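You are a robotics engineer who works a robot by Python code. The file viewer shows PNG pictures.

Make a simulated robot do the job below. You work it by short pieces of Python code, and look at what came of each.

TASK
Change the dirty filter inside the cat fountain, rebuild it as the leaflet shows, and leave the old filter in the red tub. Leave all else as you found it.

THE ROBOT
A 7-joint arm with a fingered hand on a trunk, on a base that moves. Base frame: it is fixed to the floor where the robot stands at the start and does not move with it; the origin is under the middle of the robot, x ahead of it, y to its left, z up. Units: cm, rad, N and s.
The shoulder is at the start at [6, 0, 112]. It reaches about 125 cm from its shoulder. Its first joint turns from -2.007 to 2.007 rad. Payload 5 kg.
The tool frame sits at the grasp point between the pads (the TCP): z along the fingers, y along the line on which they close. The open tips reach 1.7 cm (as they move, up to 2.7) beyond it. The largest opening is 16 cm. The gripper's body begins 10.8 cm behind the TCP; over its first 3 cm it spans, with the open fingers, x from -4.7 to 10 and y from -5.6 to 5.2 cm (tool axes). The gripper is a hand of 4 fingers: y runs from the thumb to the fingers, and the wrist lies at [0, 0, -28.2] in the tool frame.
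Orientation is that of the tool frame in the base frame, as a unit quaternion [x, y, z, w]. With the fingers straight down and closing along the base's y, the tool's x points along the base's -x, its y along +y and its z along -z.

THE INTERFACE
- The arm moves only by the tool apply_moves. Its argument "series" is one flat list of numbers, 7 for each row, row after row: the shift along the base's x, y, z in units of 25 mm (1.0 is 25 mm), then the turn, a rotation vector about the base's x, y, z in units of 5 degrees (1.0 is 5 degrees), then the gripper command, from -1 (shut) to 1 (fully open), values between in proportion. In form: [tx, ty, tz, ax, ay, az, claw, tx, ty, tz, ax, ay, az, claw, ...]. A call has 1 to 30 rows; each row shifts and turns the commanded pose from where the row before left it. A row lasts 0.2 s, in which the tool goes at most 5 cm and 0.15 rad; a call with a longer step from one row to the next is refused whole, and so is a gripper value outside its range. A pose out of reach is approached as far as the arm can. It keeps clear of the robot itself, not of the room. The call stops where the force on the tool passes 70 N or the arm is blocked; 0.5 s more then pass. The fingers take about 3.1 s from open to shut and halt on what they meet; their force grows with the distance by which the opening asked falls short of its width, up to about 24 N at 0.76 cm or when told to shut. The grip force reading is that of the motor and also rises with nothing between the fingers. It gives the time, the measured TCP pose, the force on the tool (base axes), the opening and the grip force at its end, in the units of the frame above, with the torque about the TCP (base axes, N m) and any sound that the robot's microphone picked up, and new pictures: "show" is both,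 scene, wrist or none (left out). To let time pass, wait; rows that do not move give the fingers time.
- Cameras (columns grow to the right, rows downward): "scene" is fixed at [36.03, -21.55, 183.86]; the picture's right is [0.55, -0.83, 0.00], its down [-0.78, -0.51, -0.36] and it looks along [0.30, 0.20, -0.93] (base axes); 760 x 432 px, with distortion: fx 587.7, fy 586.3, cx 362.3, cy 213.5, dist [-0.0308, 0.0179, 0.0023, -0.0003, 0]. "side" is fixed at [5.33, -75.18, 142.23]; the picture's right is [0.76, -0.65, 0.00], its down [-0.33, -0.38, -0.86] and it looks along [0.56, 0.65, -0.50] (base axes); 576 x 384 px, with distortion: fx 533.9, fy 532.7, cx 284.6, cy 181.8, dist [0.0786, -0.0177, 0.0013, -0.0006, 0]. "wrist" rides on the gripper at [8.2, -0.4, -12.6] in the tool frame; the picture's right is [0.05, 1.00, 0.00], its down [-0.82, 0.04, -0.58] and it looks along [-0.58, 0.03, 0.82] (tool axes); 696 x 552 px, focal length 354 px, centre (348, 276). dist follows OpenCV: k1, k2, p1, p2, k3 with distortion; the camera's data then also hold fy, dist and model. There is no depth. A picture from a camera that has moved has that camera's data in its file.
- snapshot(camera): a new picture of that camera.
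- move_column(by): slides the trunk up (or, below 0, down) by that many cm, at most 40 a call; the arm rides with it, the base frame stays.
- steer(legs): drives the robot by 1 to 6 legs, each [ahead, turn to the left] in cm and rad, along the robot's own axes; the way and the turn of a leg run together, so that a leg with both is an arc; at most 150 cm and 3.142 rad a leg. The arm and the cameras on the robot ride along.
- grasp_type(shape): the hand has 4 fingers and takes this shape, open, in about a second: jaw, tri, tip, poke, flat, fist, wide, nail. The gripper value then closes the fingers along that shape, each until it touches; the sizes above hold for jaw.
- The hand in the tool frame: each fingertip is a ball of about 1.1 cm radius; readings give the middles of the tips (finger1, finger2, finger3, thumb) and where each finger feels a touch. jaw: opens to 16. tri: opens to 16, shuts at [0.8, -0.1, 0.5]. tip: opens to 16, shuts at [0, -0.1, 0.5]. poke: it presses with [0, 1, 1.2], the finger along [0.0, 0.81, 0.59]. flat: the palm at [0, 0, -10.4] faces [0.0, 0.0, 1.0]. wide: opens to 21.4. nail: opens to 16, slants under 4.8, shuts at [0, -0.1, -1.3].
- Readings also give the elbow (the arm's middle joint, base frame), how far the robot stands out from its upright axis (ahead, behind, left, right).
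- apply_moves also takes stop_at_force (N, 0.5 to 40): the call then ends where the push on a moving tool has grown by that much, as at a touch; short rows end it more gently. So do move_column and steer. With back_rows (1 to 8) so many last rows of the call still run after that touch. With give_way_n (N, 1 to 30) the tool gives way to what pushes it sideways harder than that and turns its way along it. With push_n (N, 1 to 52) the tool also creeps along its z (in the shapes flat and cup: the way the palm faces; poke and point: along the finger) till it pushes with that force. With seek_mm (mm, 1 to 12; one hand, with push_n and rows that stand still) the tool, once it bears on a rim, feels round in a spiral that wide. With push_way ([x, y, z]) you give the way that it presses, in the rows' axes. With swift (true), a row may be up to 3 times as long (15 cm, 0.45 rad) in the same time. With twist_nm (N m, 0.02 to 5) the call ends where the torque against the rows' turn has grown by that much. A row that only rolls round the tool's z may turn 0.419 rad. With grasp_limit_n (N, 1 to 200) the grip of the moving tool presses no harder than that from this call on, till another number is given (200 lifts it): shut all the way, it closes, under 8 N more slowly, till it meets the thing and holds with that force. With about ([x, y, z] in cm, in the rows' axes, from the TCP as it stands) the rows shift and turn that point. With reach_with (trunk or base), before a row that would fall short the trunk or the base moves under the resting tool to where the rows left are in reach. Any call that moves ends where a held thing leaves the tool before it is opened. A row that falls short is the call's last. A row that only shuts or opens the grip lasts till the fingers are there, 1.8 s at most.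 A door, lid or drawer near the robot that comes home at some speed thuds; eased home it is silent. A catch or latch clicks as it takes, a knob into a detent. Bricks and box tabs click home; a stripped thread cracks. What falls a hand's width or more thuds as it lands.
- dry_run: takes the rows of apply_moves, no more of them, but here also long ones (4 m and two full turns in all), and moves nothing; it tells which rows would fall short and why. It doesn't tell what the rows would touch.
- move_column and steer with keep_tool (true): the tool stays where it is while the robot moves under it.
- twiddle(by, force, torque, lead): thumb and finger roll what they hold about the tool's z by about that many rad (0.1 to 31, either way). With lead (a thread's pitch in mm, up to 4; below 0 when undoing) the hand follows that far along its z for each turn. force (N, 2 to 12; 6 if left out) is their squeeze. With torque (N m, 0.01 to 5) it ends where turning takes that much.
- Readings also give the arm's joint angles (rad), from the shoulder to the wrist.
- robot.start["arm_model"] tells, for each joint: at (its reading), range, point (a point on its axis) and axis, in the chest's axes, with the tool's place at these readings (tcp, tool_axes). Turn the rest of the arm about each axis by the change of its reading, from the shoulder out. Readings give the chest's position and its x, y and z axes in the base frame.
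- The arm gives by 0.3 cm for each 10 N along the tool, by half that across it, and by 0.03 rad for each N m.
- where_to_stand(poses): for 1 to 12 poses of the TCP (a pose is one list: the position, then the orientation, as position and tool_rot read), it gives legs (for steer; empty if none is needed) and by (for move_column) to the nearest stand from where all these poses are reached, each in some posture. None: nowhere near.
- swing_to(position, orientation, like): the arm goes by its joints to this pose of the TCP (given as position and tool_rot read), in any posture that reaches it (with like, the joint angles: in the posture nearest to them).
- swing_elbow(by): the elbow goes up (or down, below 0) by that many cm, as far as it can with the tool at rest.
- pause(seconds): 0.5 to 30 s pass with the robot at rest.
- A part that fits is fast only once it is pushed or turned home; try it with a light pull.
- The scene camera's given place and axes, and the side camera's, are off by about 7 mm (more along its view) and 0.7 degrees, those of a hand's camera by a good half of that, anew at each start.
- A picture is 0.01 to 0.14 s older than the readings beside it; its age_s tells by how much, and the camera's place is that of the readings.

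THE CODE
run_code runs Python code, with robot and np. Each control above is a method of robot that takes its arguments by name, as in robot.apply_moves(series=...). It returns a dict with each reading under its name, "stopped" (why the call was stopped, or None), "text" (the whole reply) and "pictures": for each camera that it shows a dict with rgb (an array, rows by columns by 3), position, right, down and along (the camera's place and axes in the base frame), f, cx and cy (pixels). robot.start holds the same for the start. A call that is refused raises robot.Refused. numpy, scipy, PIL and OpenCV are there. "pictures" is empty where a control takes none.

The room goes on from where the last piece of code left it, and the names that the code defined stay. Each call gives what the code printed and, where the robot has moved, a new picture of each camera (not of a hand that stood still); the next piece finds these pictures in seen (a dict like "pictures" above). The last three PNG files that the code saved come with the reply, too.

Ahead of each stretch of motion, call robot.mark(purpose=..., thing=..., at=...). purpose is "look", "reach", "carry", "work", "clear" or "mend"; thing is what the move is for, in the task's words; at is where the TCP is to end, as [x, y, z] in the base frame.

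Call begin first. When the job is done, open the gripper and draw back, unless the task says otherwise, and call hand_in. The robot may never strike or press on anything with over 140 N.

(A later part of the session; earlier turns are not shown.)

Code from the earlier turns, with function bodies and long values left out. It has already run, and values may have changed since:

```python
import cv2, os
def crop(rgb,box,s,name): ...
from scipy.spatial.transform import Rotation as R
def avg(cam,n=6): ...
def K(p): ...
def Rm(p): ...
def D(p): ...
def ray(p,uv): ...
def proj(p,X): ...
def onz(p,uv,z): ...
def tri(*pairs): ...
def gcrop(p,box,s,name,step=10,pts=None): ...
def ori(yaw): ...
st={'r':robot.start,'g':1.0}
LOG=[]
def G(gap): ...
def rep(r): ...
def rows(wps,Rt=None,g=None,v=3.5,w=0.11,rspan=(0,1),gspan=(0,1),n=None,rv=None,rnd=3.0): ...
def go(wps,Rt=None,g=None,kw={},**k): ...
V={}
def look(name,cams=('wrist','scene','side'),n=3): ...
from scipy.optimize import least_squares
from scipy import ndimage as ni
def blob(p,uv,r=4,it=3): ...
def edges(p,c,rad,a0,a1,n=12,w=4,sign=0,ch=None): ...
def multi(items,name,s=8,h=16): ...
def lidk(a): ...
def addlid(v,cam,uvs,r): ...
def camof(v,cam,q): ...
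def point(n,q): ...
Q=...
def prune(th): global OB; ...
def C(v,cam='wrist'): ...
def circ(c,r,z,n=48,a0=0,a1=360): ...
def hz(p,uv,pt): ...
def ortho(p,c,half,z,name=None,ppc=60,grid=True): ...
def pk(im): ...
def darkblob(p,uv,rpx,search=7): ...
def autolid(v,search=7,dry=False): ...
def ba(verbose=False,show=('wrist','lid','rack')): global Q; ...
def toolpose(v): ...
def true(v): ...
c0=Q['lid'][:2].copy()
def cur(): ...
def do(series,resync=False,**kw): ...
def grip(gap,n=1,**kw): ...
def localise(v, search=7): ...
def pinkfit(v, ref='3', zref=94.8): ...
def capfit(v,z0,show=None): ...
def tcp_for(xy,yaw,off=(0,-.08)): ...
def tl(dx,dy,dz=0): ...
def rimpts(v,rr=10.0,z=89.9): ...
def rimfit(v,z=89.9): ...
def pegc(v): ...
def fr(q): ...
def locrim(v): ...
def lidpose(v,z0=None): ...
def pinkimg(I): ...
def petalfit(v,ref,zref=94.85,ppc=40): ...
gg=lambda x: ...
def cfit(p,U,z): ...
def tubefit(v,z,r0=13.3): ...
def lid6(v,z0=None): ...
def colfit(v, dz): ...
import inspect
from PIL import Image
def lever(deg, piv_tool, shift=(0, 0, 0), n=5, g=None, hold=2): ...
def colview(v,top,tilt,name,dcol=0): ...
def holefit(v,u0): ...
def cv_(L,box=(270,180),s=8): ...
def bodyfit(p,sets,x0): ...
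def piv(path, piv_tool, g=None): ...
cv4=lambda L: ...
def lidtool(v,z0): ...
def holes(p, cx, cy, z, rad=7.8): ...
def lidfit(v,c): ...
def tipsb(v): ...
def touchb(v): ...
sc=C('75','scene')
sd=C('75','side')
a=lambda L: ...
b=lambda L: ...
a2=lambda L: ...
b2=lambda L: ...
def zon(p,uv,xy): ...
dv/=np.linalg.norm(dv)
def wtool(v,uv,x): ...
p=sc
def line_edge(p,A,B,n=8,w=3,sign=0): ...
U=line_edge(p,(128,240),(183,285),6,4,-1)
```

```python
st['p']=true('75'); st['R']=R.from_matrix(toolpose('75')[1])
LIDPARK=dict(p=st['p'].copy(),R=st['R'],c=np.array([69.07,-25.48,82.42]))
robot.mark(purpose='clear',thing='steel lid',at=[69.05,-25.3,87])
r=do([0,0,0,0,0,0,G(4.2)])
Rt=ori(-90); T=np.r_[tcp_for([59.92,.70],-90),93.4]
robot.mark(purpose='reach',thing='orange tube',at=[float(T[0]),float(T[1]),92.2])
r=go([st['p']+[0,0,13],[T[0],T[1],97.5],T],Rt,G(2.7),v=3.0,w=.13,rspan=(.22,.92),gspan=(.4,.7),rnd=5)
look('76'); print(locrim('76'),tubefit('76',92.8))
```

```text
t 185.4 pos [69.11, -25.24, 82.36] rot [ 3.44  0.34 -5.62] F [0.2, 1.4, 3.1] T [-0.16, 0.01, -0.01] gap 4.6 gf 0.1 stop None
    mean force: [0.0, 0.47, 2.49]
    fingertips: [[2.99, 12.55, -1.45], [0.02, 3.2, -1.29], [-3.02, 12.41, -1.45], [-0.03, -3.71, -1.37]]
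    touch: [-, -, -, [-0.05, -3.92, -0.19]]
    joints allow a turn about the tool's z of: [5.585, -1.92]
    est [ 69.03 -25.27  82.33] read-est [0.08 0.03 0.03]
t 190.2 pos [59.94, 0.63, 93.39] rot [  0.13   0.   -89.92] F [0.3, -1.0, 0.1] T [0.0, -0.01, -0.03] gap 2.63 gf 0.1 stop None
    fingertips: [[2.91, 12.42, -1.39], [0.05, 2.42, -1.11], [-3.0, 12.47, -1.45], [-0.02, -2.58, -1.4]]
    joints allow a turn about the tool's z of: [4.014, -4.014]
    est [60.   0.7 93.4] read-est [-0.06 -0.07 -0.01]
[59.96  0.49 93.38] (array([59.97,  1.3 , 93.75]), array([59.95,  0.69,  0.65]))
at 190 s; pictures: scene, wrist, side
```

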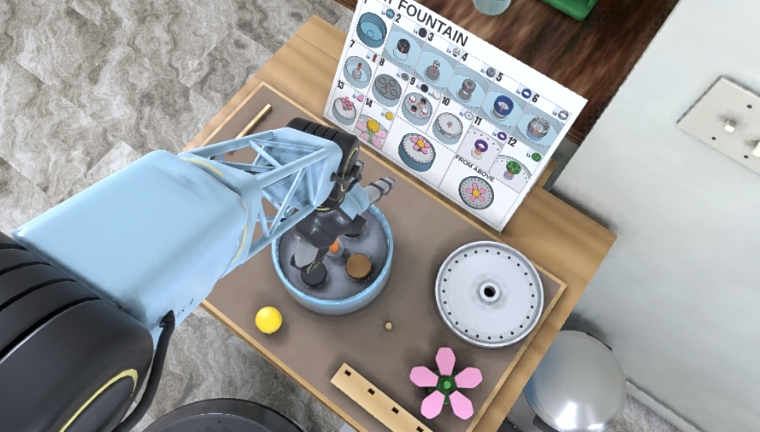

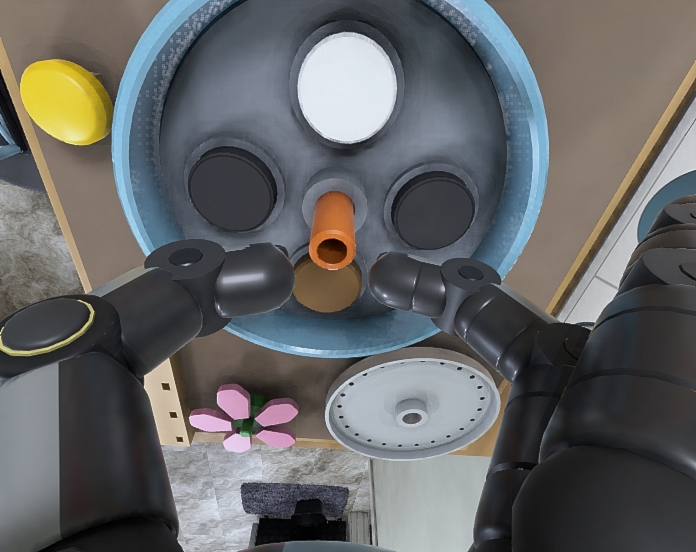

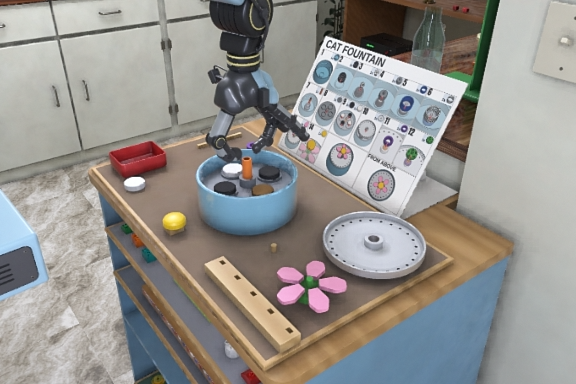

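```python
gcrop(V['76']['wrist'],(150,0,520,330),3.4,'w.png',20)
p=C('76')
im=ortho(p,[59.9,.7],10.5,87.45,'o.png',ppc=55)
for nm,u,rad in (('white',(347,87),52),('blackF',(232,190),41),('blackB',(433,209),39)):
    g=p['rgb'].astype(float)
    c={'white':(60.25,6.06),'blackF':(54.6,1.0),'blackB':(65.3,.3)}[nm]
    for z,r_,w in ((88.3,2.15,4),(87.45,2.7,4)):
        uc=proj(p,[c[0],c[1],z])[0]; U=[]
        for q in proj(p,circ(c,r_,z,37)[:-1]):
            d=(q-uc)/np.linalg.norm(q-uc); s=np.arange(-w,w,.1); qq=q+s[:,None]*d; val=ni.map_coordinates(g.mean(2),[qq[:,1],qq[:,0]],order=1); U.append(qq[np.argmax(np.abs(ni.gaussian_filter1d(val,5,order=1)))])
        print(nm,z,cfit(p,np.array(U),z))
```

```text
white 88.3 [60.29  6.09  2.19]
white 87.45 [60.29  6.04  2.65]
blackF 88.3 [54.58  1.03  2.16]
blackF 87.45 [54.57  1.02  2.64]
blackB 88.3 [65.29  0.39  2.15]
blackB 87.45 [65.31  0.33  2.63]
at 190 s; pictures: w.png, o.png
```

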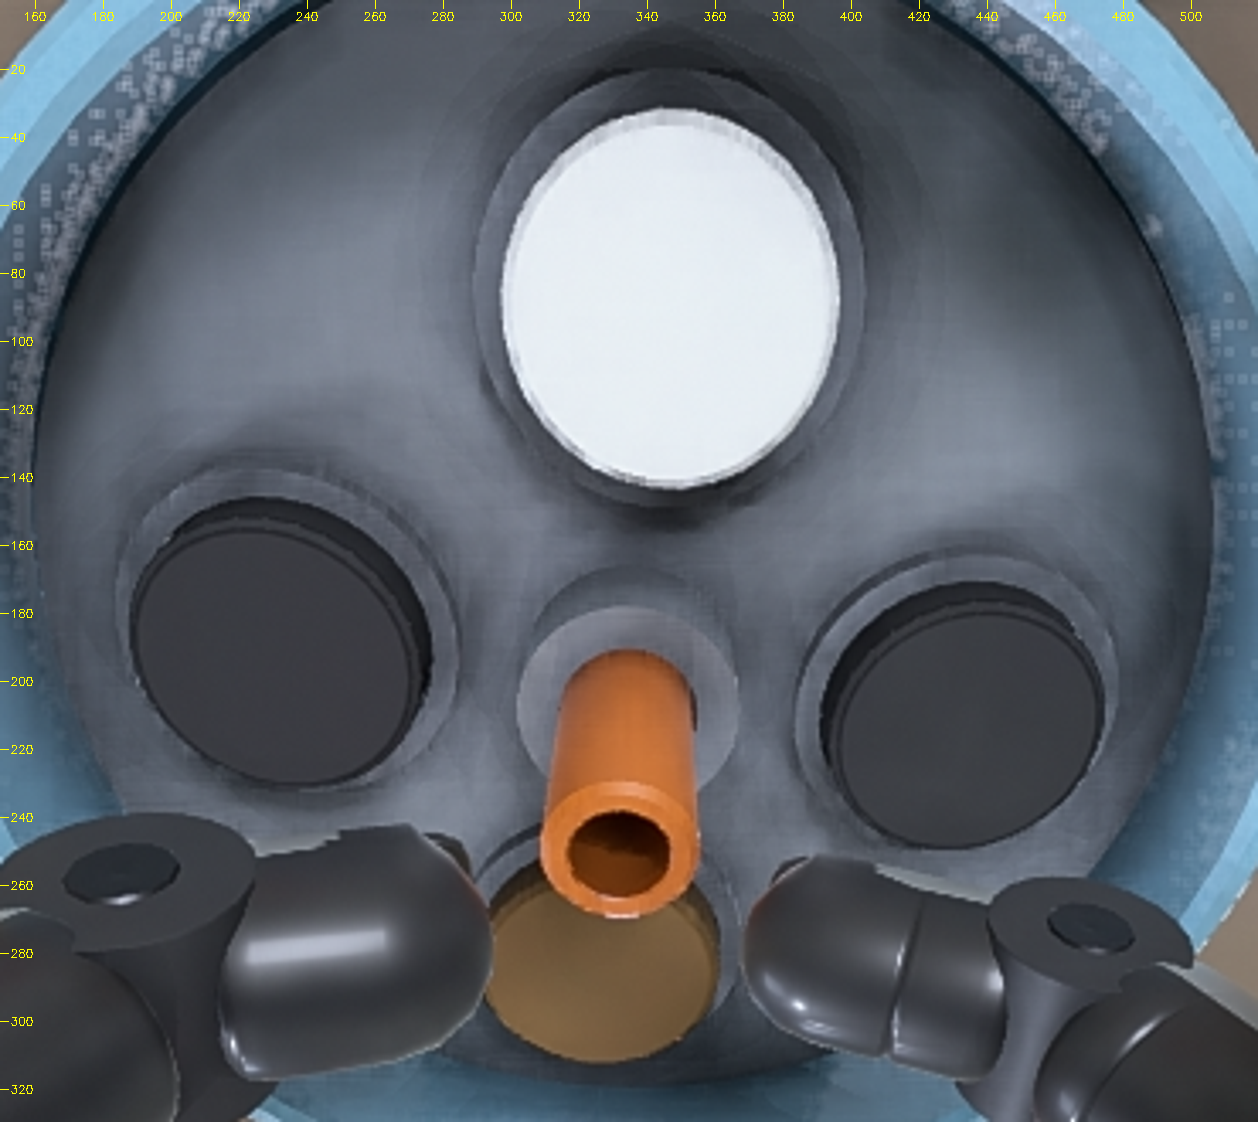

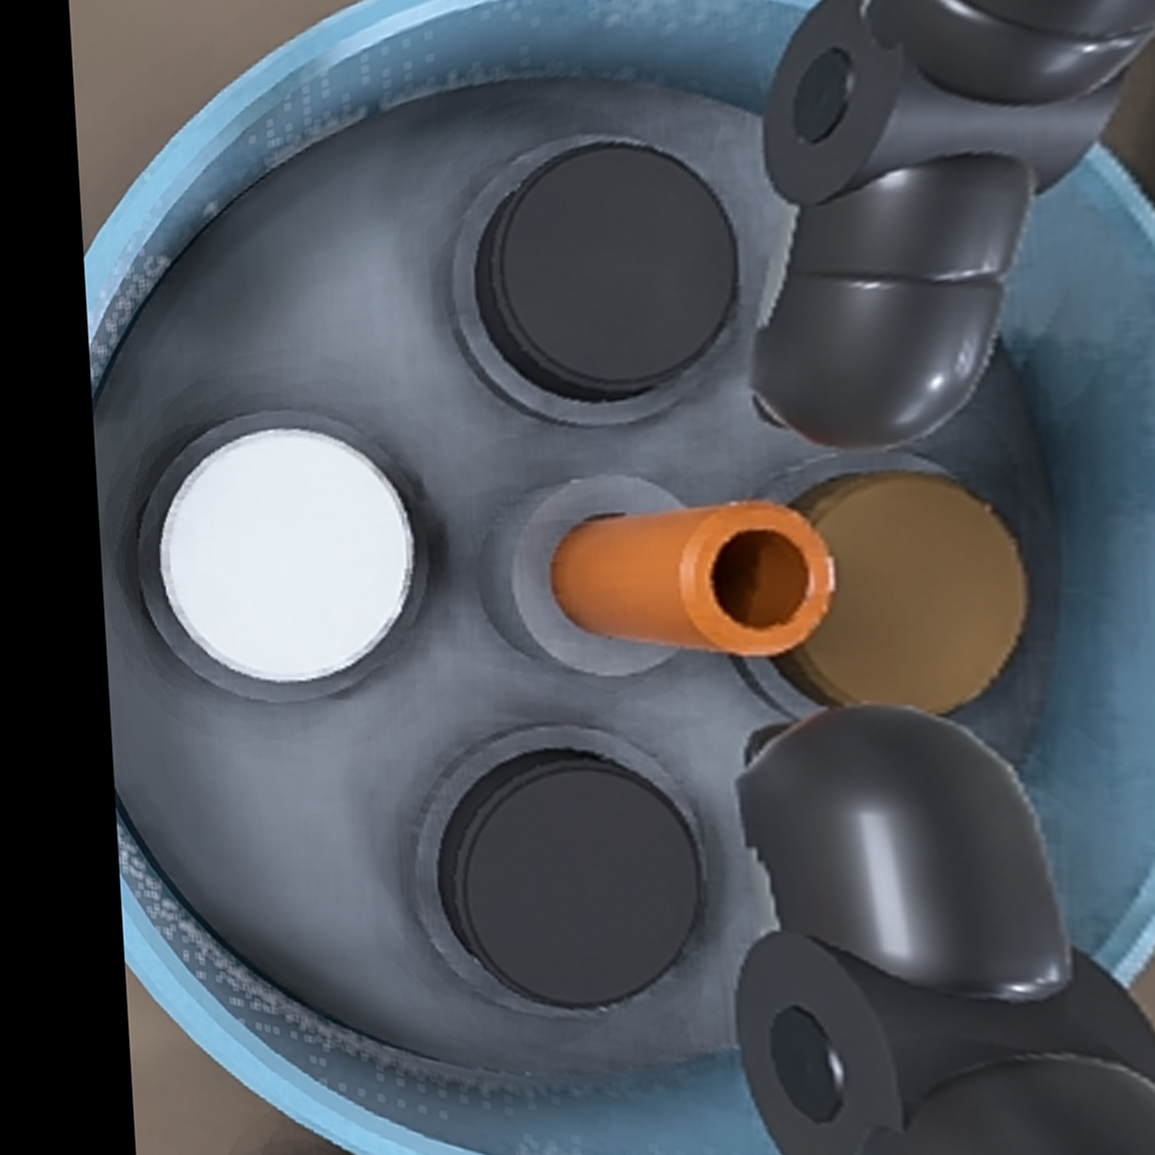

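```python
st['p']=true('76'); st['R']=R.from_matrix(toolpose('76')[1])
T=np.r_[tcp_for([59.93,.70],-90,off=(0,-.06)),92.15]; print(T)
s=rows([T],None,G(2.3),n=4)+[0,0,0,0,0,0,G(.2)]
r=do(s)
robot.mark(purpose='work',thing='orange tube',at=[float(x) for x in T])
r=do([0,0,0,0,0,0,G(.2)]*8,push_n=12,resync=True)
look('77'); print(locrim('77'))
gcrop(V['77']['wrist'],(220,130,480,340),4,'w.png',20)
```

```text
[59.99  0.7  92.15]
t 192.5 pos [60.05, 0.93, 92.02] rot [  0.13  -0.13 -89.92] F [-0.7, -1.0, 0.9] T [-0.03, 0.04, -0.01] gap 1.18 gf 9.0 stop None
    fingertips: [[3.04, 11.82, -0.97], [0.03, 1.54, -1.15], [-3.02, 11.48, -0.65], [0.0, -1.91, -1.35]]
    touch: [-, [-0.33, 0.81, -0.32], -, [-0.05, -1.11, -0.24]]
    joints allow a turn about the tool's z of: [4.014, -4.014]
    est [59.99  0.7  92.15] read-est [ 0.06  0.23 -0.13]
t 194.6 pos [60.02, 0.75, 91.81] rot [  0.13  -0.38 -89.68] F [1.4, 1.3, 13.3] T [-0.02, 0.03, 0.03] gap 1.13 gf 23.6 stop None
    mean force: [0.65, 1.0, 10.79]
    fingertips: [[2.98, 9.73, 0.31], [-0.06, 1.53, -1.24], [-3.0, 10.23, -0.02], [0.0, -1.91, -1.35]]
    touch: [-, [-0.23, 0.83, -0.32], -, [-0.01, -1.17, -0.25]]
    joints allow a turn about the tool's z of: [4.014, -4.014]
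    est [60.02  0.75 91.81] read-est [0. 0. 0.]
[60.07  0.72 91.95]
at 195 s; pictures: scene, wrist, side, w.png
```

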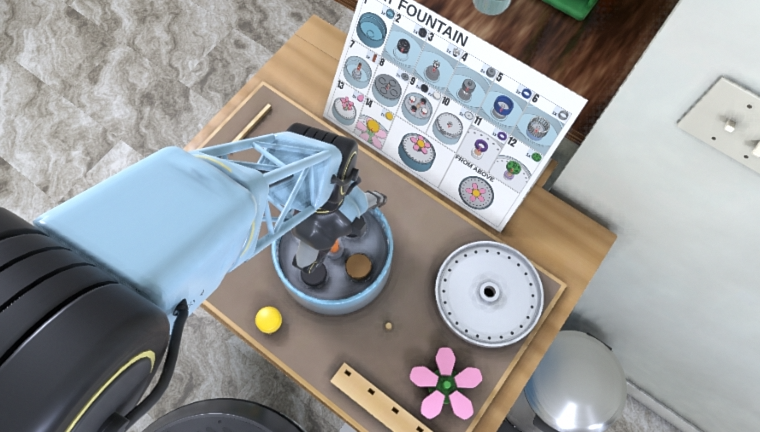

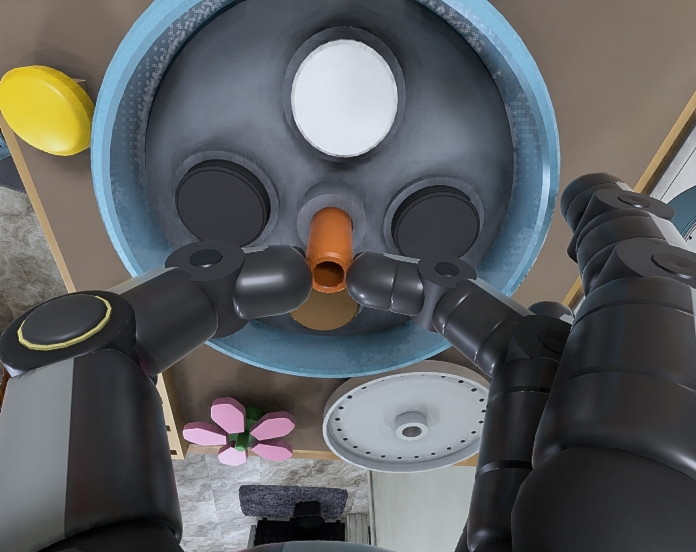

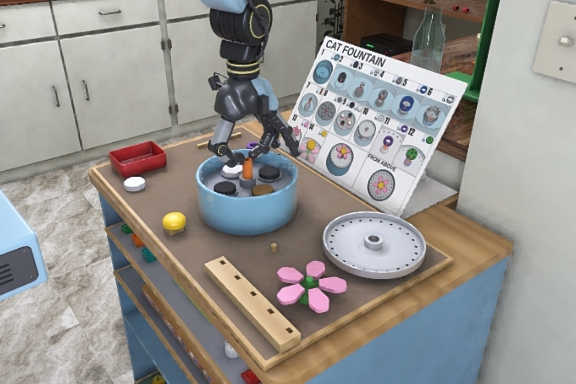

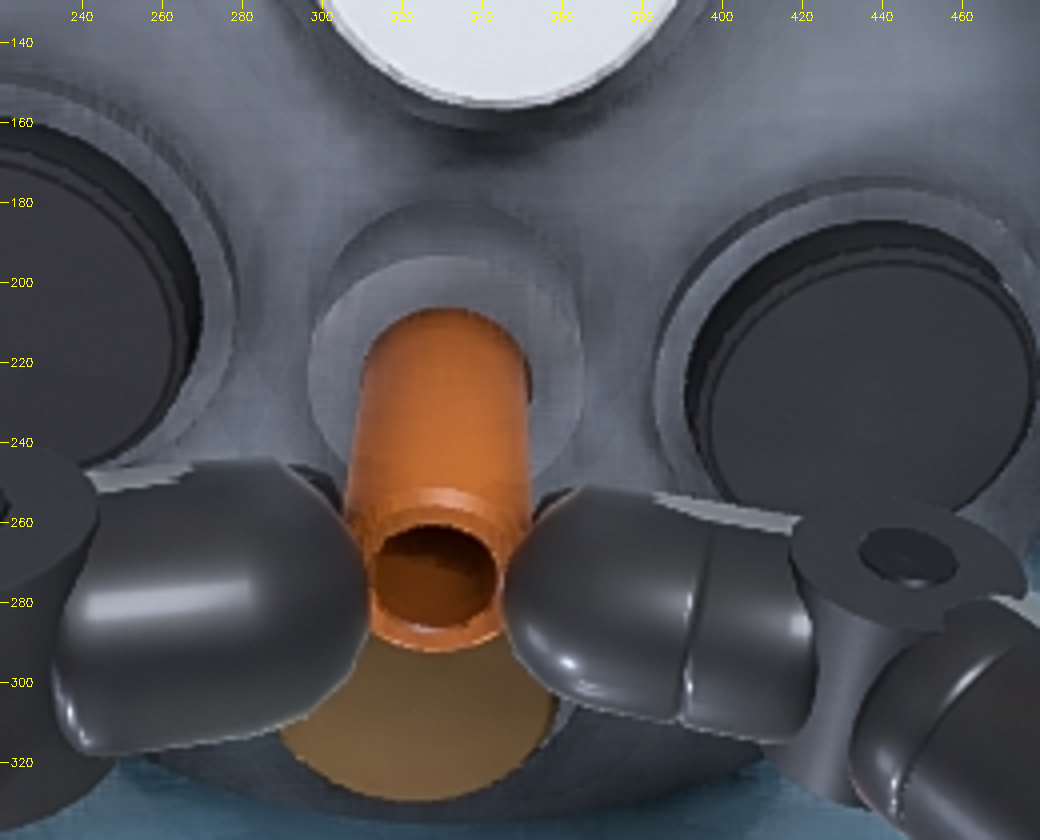

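```python
g=st['g']
for dz in (.33,.12,.1,.1):
    r=do([0,0,dz/2.5,0,0,0,g]+[0,0,0,0,0,0,g]*4)
    if r['mean force'][2]<-1.8: break
look('78'); print(locrim('78'),true('78')-true('77'))
gcrop(V['78']['wrist'],(220,130,480,340),4,'w.png',20)
```

```text
t 195.7 pos [60.05, 0.76, 91.85] rot [  0.13  -0.25 -89.84] F [0.4, 0.2, 4.8] T [-0.05, 0.03, 0.0] gap 1.06 gf 24.1 stop None
    mean force: [0.62, 0.8, 5.13]
    fingertips: [[3.01, 9.46, 0.46], [-0.06, 1.55, -1.13], [-2.98, 9.54, 0.49], [0.0, -1.91, -1.35]]
    touch: [-, [-0.27, 0.8, -0.23], -, [-0.12, -1.01, -0.33]]
    joints allow a turn about the tool's z of: [4.014, -4.014]
    est [60.02  0.75 92.14] read-est [ 0.03  0.01 -0.29]
t 196.8 pos [60.0, 0.72, 91.86] rot [  0.13  -0.13 -89.84] F [1.1, 0.4, 3.2] T [-0.03, -0.02, -0.01] gap 1.05 gf 24.2 stop None
    mean force: [0.72, 0.91, 3.77]
    fingertips: [[3.01, 9.46, 0.46], [-0.06, 1.55, -1.13], [-2.98, 9.54, 0.49], [0.0, -1.91, -1.35]]
    touch: [-, [-0.37, 0.83, -0.27], -, [-0.06, -1.08, -0.29]]
    joints allow a turn about the tool's z of: [4.014, -4.014]
    est [60.02  0.75 92.26] read-est [-0.02 -0.03 -0.4 ]
t 197.9 pos [60.09, 0.81, 91.89] rot [  0.13  -0.13 -89.84] F [0.4, 0.2, 0.3] T [-0.02, 0.03, 0.0] gap 1.01 gf 24.0 stop None
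    mean force: [0.02, 0.0, 0.85]
    fingertips: [[3.01, 9.46, 0.46], [-0.06, 1.55, -1.13], [-2.98, 9.54, 0.49], [0.0, -1.91, -1.35]]
    touch: [-, [-0.26, 0.85, -0.12], -, [-0.01, -1.08, -0.31]]
    joints allow a turn about the tool's z of: [4.014, -4.014]
    est [60.02  0.75 92.36] read-est [ 0.07  0.06 -0.47]
t 199.0 pos [60.11, 0.89, 92.09] rot [  0.13  -0.13 -89.84] F [-0.8, 0.0, 0.8] T [0.01, 0.0, -0.01] gap 0.98 gf 24.1 stop None
    mean force: [-0.24, 0.23, 1.12]
    fingertips: [[3.01, 9.46, 0.46], [-0.06, 1.55, -1.13], [-2.98, 9.54, 0.49], [0.0, -1.91, -1.35]]
    touch: [-, [-0.31, 0.78, -0.19], -, [0.01, -1.17, -0.27]]
    joints allow a turn about the tool's z of: [4.014, -4.014]
    est [60.02  0.75 92.46] read-est [ 0.09  0.14 -0.37]
[60.04  0.71 92.14] [-0.03 -0.01  0.19]
at 199 s; pictures: scene, wrist, side, w.png
```

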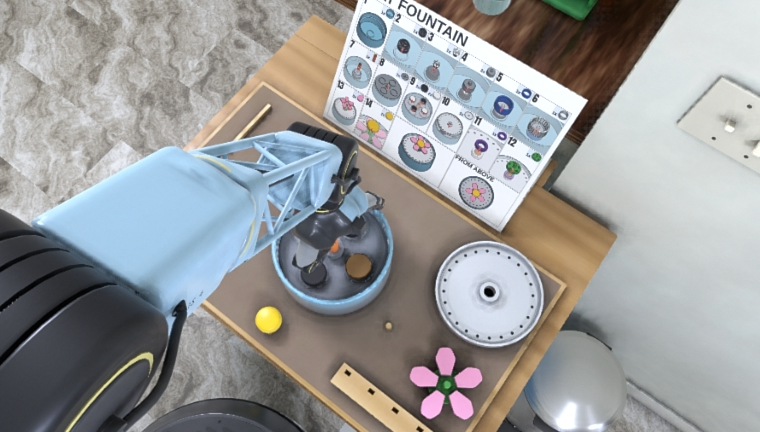

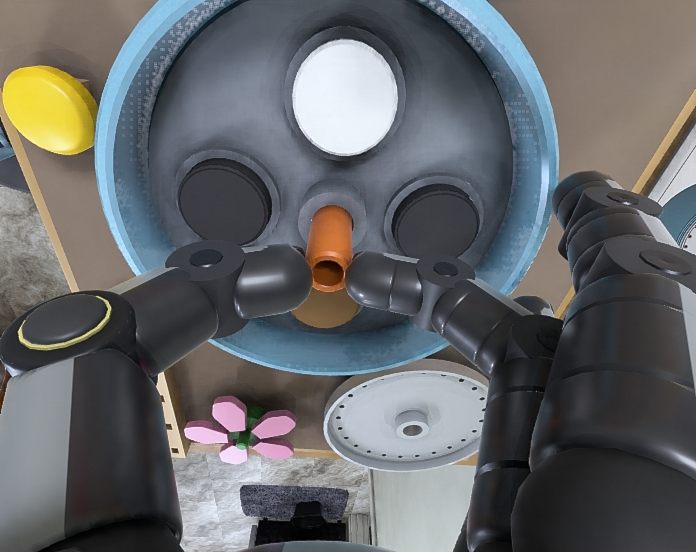

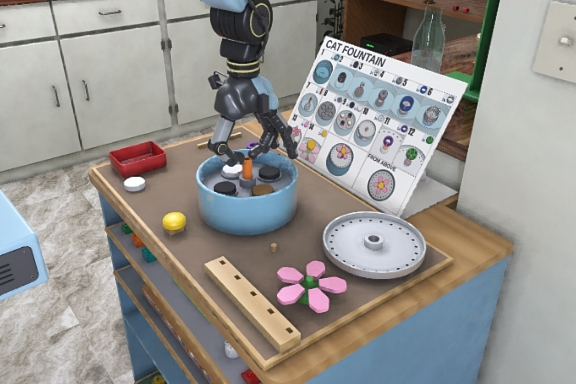

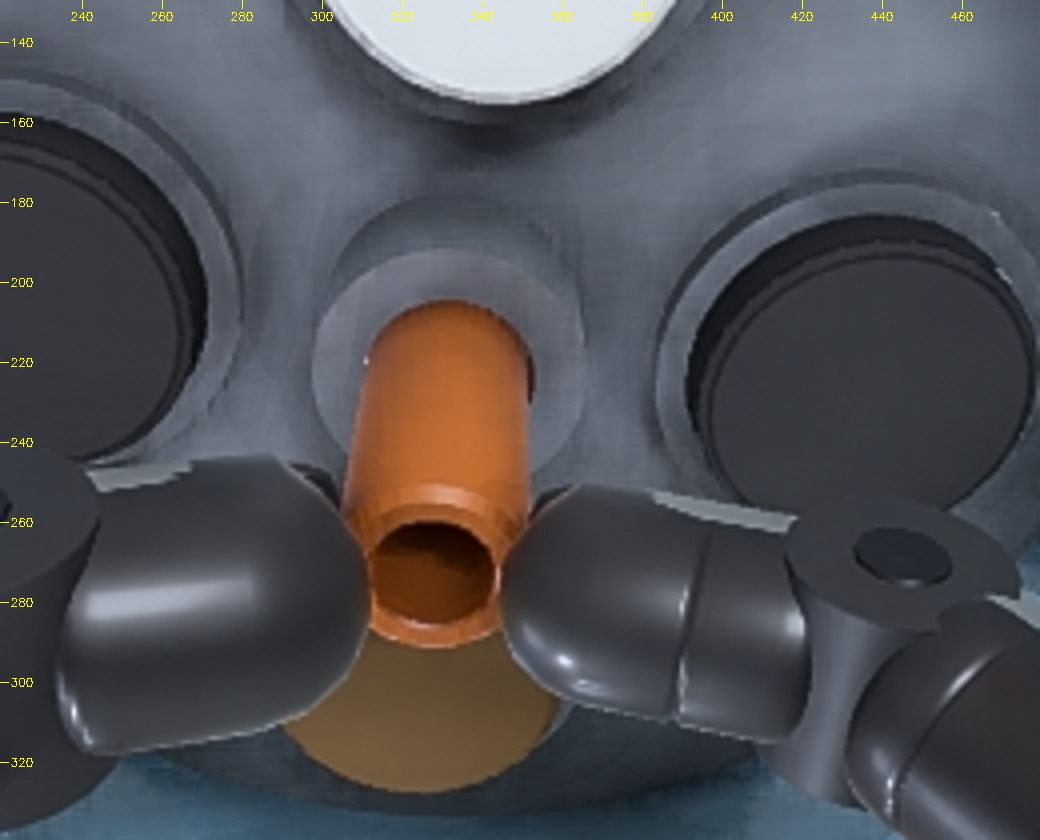

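```python
def tubez(v):
    p=C(v); P=true(v); Rm_=toolpose(v)[1]; g_=p['rgb'].astype(float)
    # front edge of the tube's hole and of the boss
    col=g_[:,328:332].mean(1); d=ni.gaussian_filter1d(col[:,0],1.0,order=1); y0=250+np.argmin(d[250:270]); y=y0+.5*(d[y0-1]-d[y0+1])/(d[y0-1]-2*d[y0]+d[y0+1])
    O,dd=ray(p,(329.5,y)); t=(0.70+.63-O[1])/dd[1]; return round(float(y),2),np.round(O+t*dd,2)
print(tubez('77'),tubez('78'))
for k,dz in enumerate((.17,.15,.15)):
    r=do([0,0,dz/2.5,0,0,0,g]+[0,0,0,0,0,0,g]*4)
    v=f'79{k}'; look(v,cams=('wrist',)); print(locrim(v),tubez(v))
    if r['mean force'][2]<-1.2 or tubez(v)[1][2]-tubez('78')[1][2]>.15: break
```

```text
(260.89, array([59.95,  1.33, 92.93])) (260.03, array([59.93,  1.33, 93.08]))
t 200.1 pos [60.08, 0.86, 92.15] rot [  0.13  -0.13 -89.84] F [-1.6, 0.3, -0.1] T [0.0, 0.02, -0.01] gap 0.98 gf 24.4 stop None
    mean force: [-0.08, 0.16, -0.16]
    fingertips: [[3.01, 9.46, 0.46], [-0.02, 1.49, -1.15], [-2.98, 9.54, 0.49], [0.0, -1.91, -1.35]]
    touch: [-, [-0.37, 0.77, -0.21], -, [0.02, -1.1, -0.36]]
    joints allow a turn about the tool's z of: [4.014, -4.014]
    est [60.02  0.75 92.63] read-est [ 0.06  0.11 -0.48]
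[60.05  0.72 92.21] (259.98, array([59.94,  1.33, 93.13]))
t 201.2 pos [60.08, 0.95, 92.29] rot [  0.13  -0.13 -89.84] F [0.0, 0.1, -0.5] T [0.03, 0.02, 0.0] gap 1.01 gf 23.7 stop None
    mean force: [-0.09, 0.23, -0.16]
    fingertips: [[3.01, 9.46, 0.46], [-0.02, 1.49, -1.15], [-2.98, 9.54, 0.49], [0.0, -1.91, -1.35]]
    touch: [-, [-0.29, 0.82, -0.15], -, [0.05, -1.12, -0.32]]
    joints allow a turn about the tool's z of: [4.014, -4.014]
    est [60.02  0.75 92.78] read-est [ 0.06  0.2  -0.49]
[60.06  0.75 92.38] (259.86, array([59.95,  1.33, 93.24]))
at 201 s; pictures: scene, wrist, side
```

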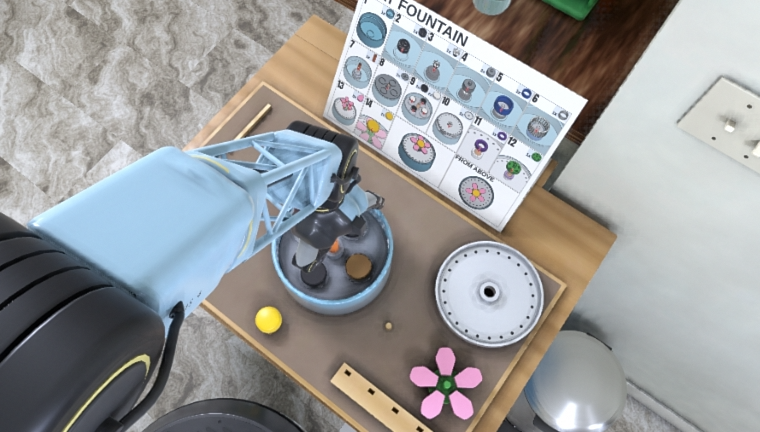

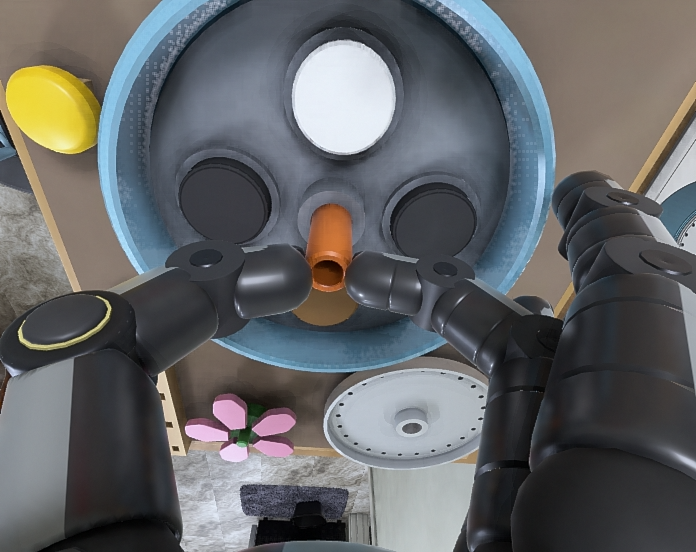

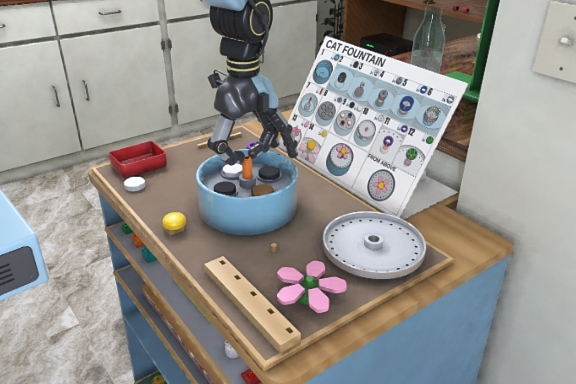

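```python
print(list(V.keys()))
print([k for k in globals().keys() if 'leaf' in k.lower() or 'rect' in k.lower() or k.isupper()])
import os; print(sorted(os.listdir('.')))
im=Image.fromarray(V['54']['wrist']['rgb']).crop((205,325,460,500)).rotate(180).resize((1275,875),Image.LANCZOS); im.save('l1.png')
gcrop(V['75']['scene'],(320,0,600,235),5,'l2.png',0)
```

```text
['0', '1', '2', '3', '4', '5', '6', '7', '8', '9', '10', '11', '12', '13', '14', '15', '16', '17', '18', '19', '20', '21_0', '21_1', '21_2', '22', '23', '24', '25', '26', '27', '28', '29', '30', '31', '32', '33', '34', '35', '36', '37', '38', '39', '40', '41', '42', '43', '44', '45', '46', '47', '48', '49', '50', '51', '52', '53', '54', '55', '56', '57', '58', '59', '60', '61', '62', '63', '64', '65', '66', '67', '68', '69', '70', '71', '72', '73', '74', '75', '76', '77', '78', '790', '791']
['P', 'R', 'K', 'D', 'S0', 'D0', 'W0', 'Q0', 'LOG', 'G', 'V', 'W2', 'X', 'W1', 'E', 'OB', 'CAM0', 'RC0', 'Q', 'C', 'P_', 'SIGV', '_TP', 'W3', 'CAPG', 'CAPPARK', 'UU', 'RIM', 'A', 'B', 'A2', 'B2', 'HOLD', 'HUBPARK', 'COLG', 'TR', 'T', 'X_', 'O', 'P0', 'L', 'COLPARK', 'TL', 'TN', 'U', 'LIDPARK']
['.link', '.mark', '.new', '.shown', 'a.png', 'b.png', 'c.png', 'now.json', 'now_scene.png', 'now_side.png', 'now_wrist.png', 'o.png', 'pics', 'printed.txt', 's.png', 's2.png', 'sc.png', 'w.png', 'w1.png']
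at 201 s; pictures: l1.png, l2.png
```

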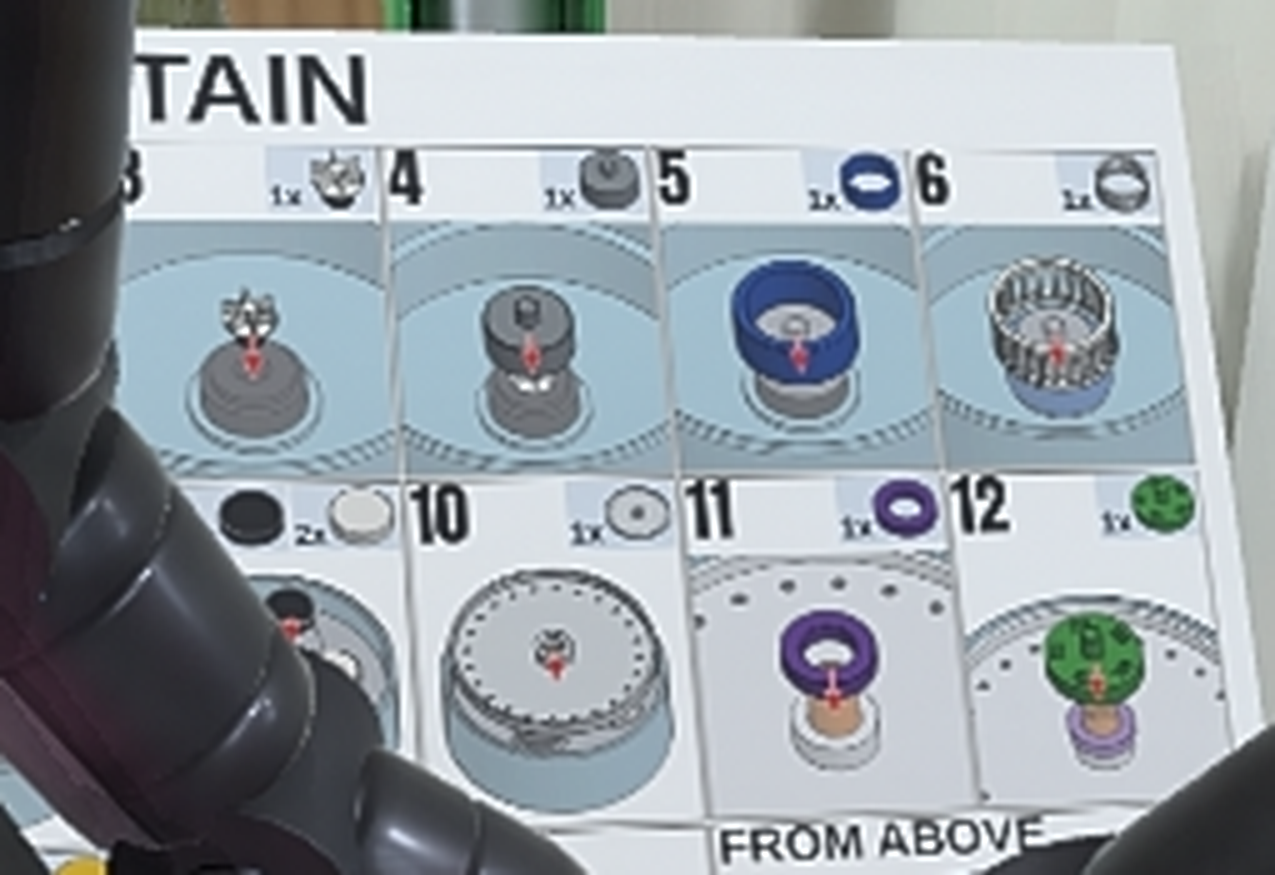

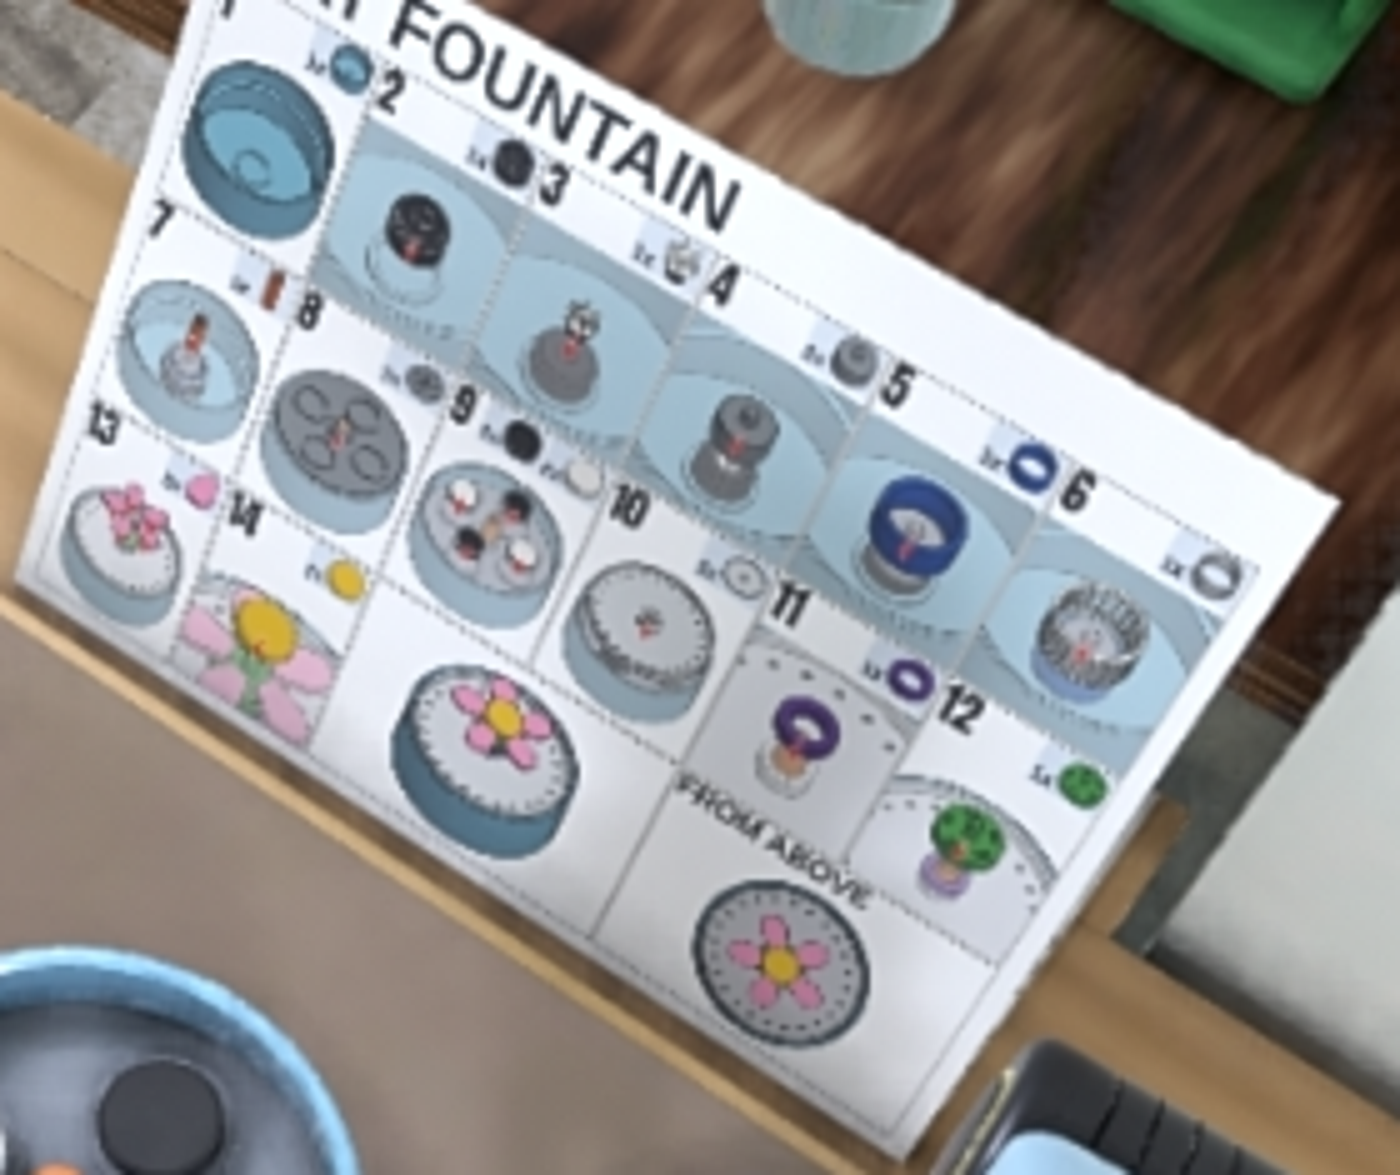

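```python
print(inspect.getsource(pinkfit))
for k,v in V.items():
    r=v.get('r')
    if r and 'heard' in r.get('text',''): print(k,[l for l in r['text'].split('\n') if 'heard' in l or 'stopped' in l])
print(type(LOG),len(LOG))
for v in ('2','3','4','5','6','7','8','9','10','11','14','16','17','18','19','20','22','23','24','25','26','27'):
    try: print(v,pinkfit(v))
    except Exception as e: print(v,'-',repr(e)[:60])
```

```text
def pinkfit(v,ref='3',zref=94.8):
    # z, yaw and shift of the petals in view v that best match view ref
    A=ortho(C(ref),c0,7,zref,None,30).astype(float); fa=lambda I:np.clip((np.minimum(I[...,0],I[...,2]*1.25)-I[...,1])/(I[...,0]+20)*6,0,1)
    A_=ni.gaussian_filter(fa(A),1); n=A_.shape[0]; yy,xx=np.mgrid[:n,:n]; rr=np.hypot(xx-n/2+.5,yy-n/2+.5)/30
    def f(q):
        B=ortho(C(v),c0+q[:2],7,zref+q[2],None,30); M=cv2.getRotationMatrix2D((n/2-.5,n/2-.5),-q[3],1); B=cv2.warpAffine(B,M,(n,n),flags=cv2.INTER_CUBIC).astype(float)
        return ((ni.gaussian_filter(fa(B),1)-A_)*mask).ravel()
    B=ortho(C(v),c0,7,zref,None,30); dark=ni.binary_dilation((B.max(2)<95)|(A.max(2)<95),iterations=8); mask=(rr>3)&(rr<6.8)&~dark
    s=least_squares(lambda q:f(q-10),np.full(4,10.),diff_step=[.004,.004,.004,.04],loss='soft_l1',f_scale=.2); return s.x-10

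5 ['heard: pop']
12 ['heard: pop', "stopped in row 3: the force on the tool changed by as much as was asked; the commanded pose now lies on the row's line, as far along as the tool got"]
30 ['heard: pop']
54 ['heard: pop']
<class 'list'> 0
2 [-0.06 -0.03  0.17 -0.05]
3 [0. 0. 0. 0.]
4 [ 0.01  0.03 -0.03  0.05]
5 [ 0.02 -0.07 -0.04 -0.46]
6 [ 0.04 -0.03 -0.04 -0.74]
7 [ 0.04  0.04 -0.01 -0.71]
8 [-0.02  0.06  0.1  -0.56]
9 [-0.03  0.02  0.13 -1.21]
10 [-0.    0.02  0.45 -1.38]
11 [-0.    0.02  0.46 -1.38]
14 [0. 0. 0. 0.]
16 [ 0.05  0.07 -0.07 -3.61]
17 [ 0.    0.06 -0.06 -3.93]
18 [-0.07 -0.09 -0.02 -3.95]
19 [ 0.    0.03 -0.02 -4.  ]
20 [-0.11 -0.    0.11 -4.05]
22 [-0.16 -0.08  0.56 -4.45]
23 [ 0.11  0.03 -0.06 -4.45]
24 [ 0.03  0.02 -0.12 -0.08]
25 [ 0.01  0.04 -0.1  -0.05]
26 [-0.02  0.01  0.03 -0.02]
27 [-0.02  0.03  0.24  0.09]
at 201 s; pictures: none, as the robot has not moved
```

```python
def petalfit(v,ref='3',zref=94.8):
    q0=pinkfit(v); ppc=40
    fa=lambda I:np.clip((np.minimum(I[...,0],I[...,2]*1.25)-I[...,1])/(I[...,0]+20)*6,0,1)
    A=ortho(C(ref),c0,7,zref,None,ppc).astype(float); A_=ni.gaussian_filter(fa(A),1.2); n=A_.shape[0]; yy,xx=np.mgrid[:n,:n]
    X=-(yy-n/2+.5)/ppc; Y=-(xx-n/2+.5)/ppc; rr=np.hypot(X,Y); an=np.degrees(np.arctan2(Y,X))
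    B=ortho(C(v),c0+q0[:2],7,zref+q0[2],None,ppc); M=cv2.getRotationMatrix2D((n/2-.5,n/2-.5),-q0[3],1); B=cv2.warpAffine(B,M,(n,n),flags=cv2.INTER_CUBIC).astype(float)
    dark=ni.binary_dilation((B.max(2)<95)|(A.max(2)<95),iterations=8); B_=ni.gaussian_filter(fa(B),1.2); out=[]
    for k in range(5):
        a=175.7+72*k; m=(rr>3.2)&(rr<6.9)&(np.abs((an-a+180)%360-180)<34)&~dark
        s=least_squares(lambda q:(ni.shift(B_,q-5,order=1)-A_)[m],[5,5],diff_step=.05); d=(s.x-5)/ppc
        out.append((int(a%360),np.round(d,2).tolist(),int((A_[m]>.5).sum()/ppc**2)))
    return out
for v in ('2','4','7','16','24','26'): print(v,petalfit(v))
gcrop(V['4']['wrist'],(120,100,560,440),2.8,'a.png',0); gcrop(V['5']['wrist'],(120,100,560,440),2.8,'b.png',0); gcrop(V['16']['wrist'],(170,60,500,380),3.6,'c.png',0)
```

```text
2 [(175, [0.0, -0.01], 8), (247, [-0.01, 0.03], 8), (319, [0.0, 0.0], 10), (31, [0.12, 0.07], 9), (103, [-0.0, -0.04], 8)]
4 [(175, [-0.0, 0.01], 8), (247, [0.01, -0.02], 7), (319, [0.01, -0.02], 10), (31, [-0.07, -0.04], 11), (103, [-0.01, 0.01], 6)]
7 [(175, [0.0, 0.0], 8), (247, [-0.01, 0.0], 8), (319, [0.01, -0.01], 8), (31, [0.01, 0.01], 9), (103, [-0.0, -0.02], 8)]
16 [(175, [-0.02, 0.01], 8), (247, [0.01, -0.11], 7), (319, [0.06, -0.15], 9), (31, [-0.08, -0.02], 1), (103, [0.01, 0.0], 8)]
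24 [(175, [-0.0, 0.02], 8), (247, [0.04, -0.04], 4), (319, [0.02, -0.09], 7), (31, [-0.19, -0.13], 3), (103, [-0.01, 0.01], 8)]
26 [(175, [-0.01, 0.02], 8), (247, [0.03, -0.04], 4), (319, [0.11, -0.12], 7), (31, [-0.19, -0.13], 3), (103, [-0.02, 0.02], 8)]
at 201 s; pictures: a.png, b.png, c.png
```

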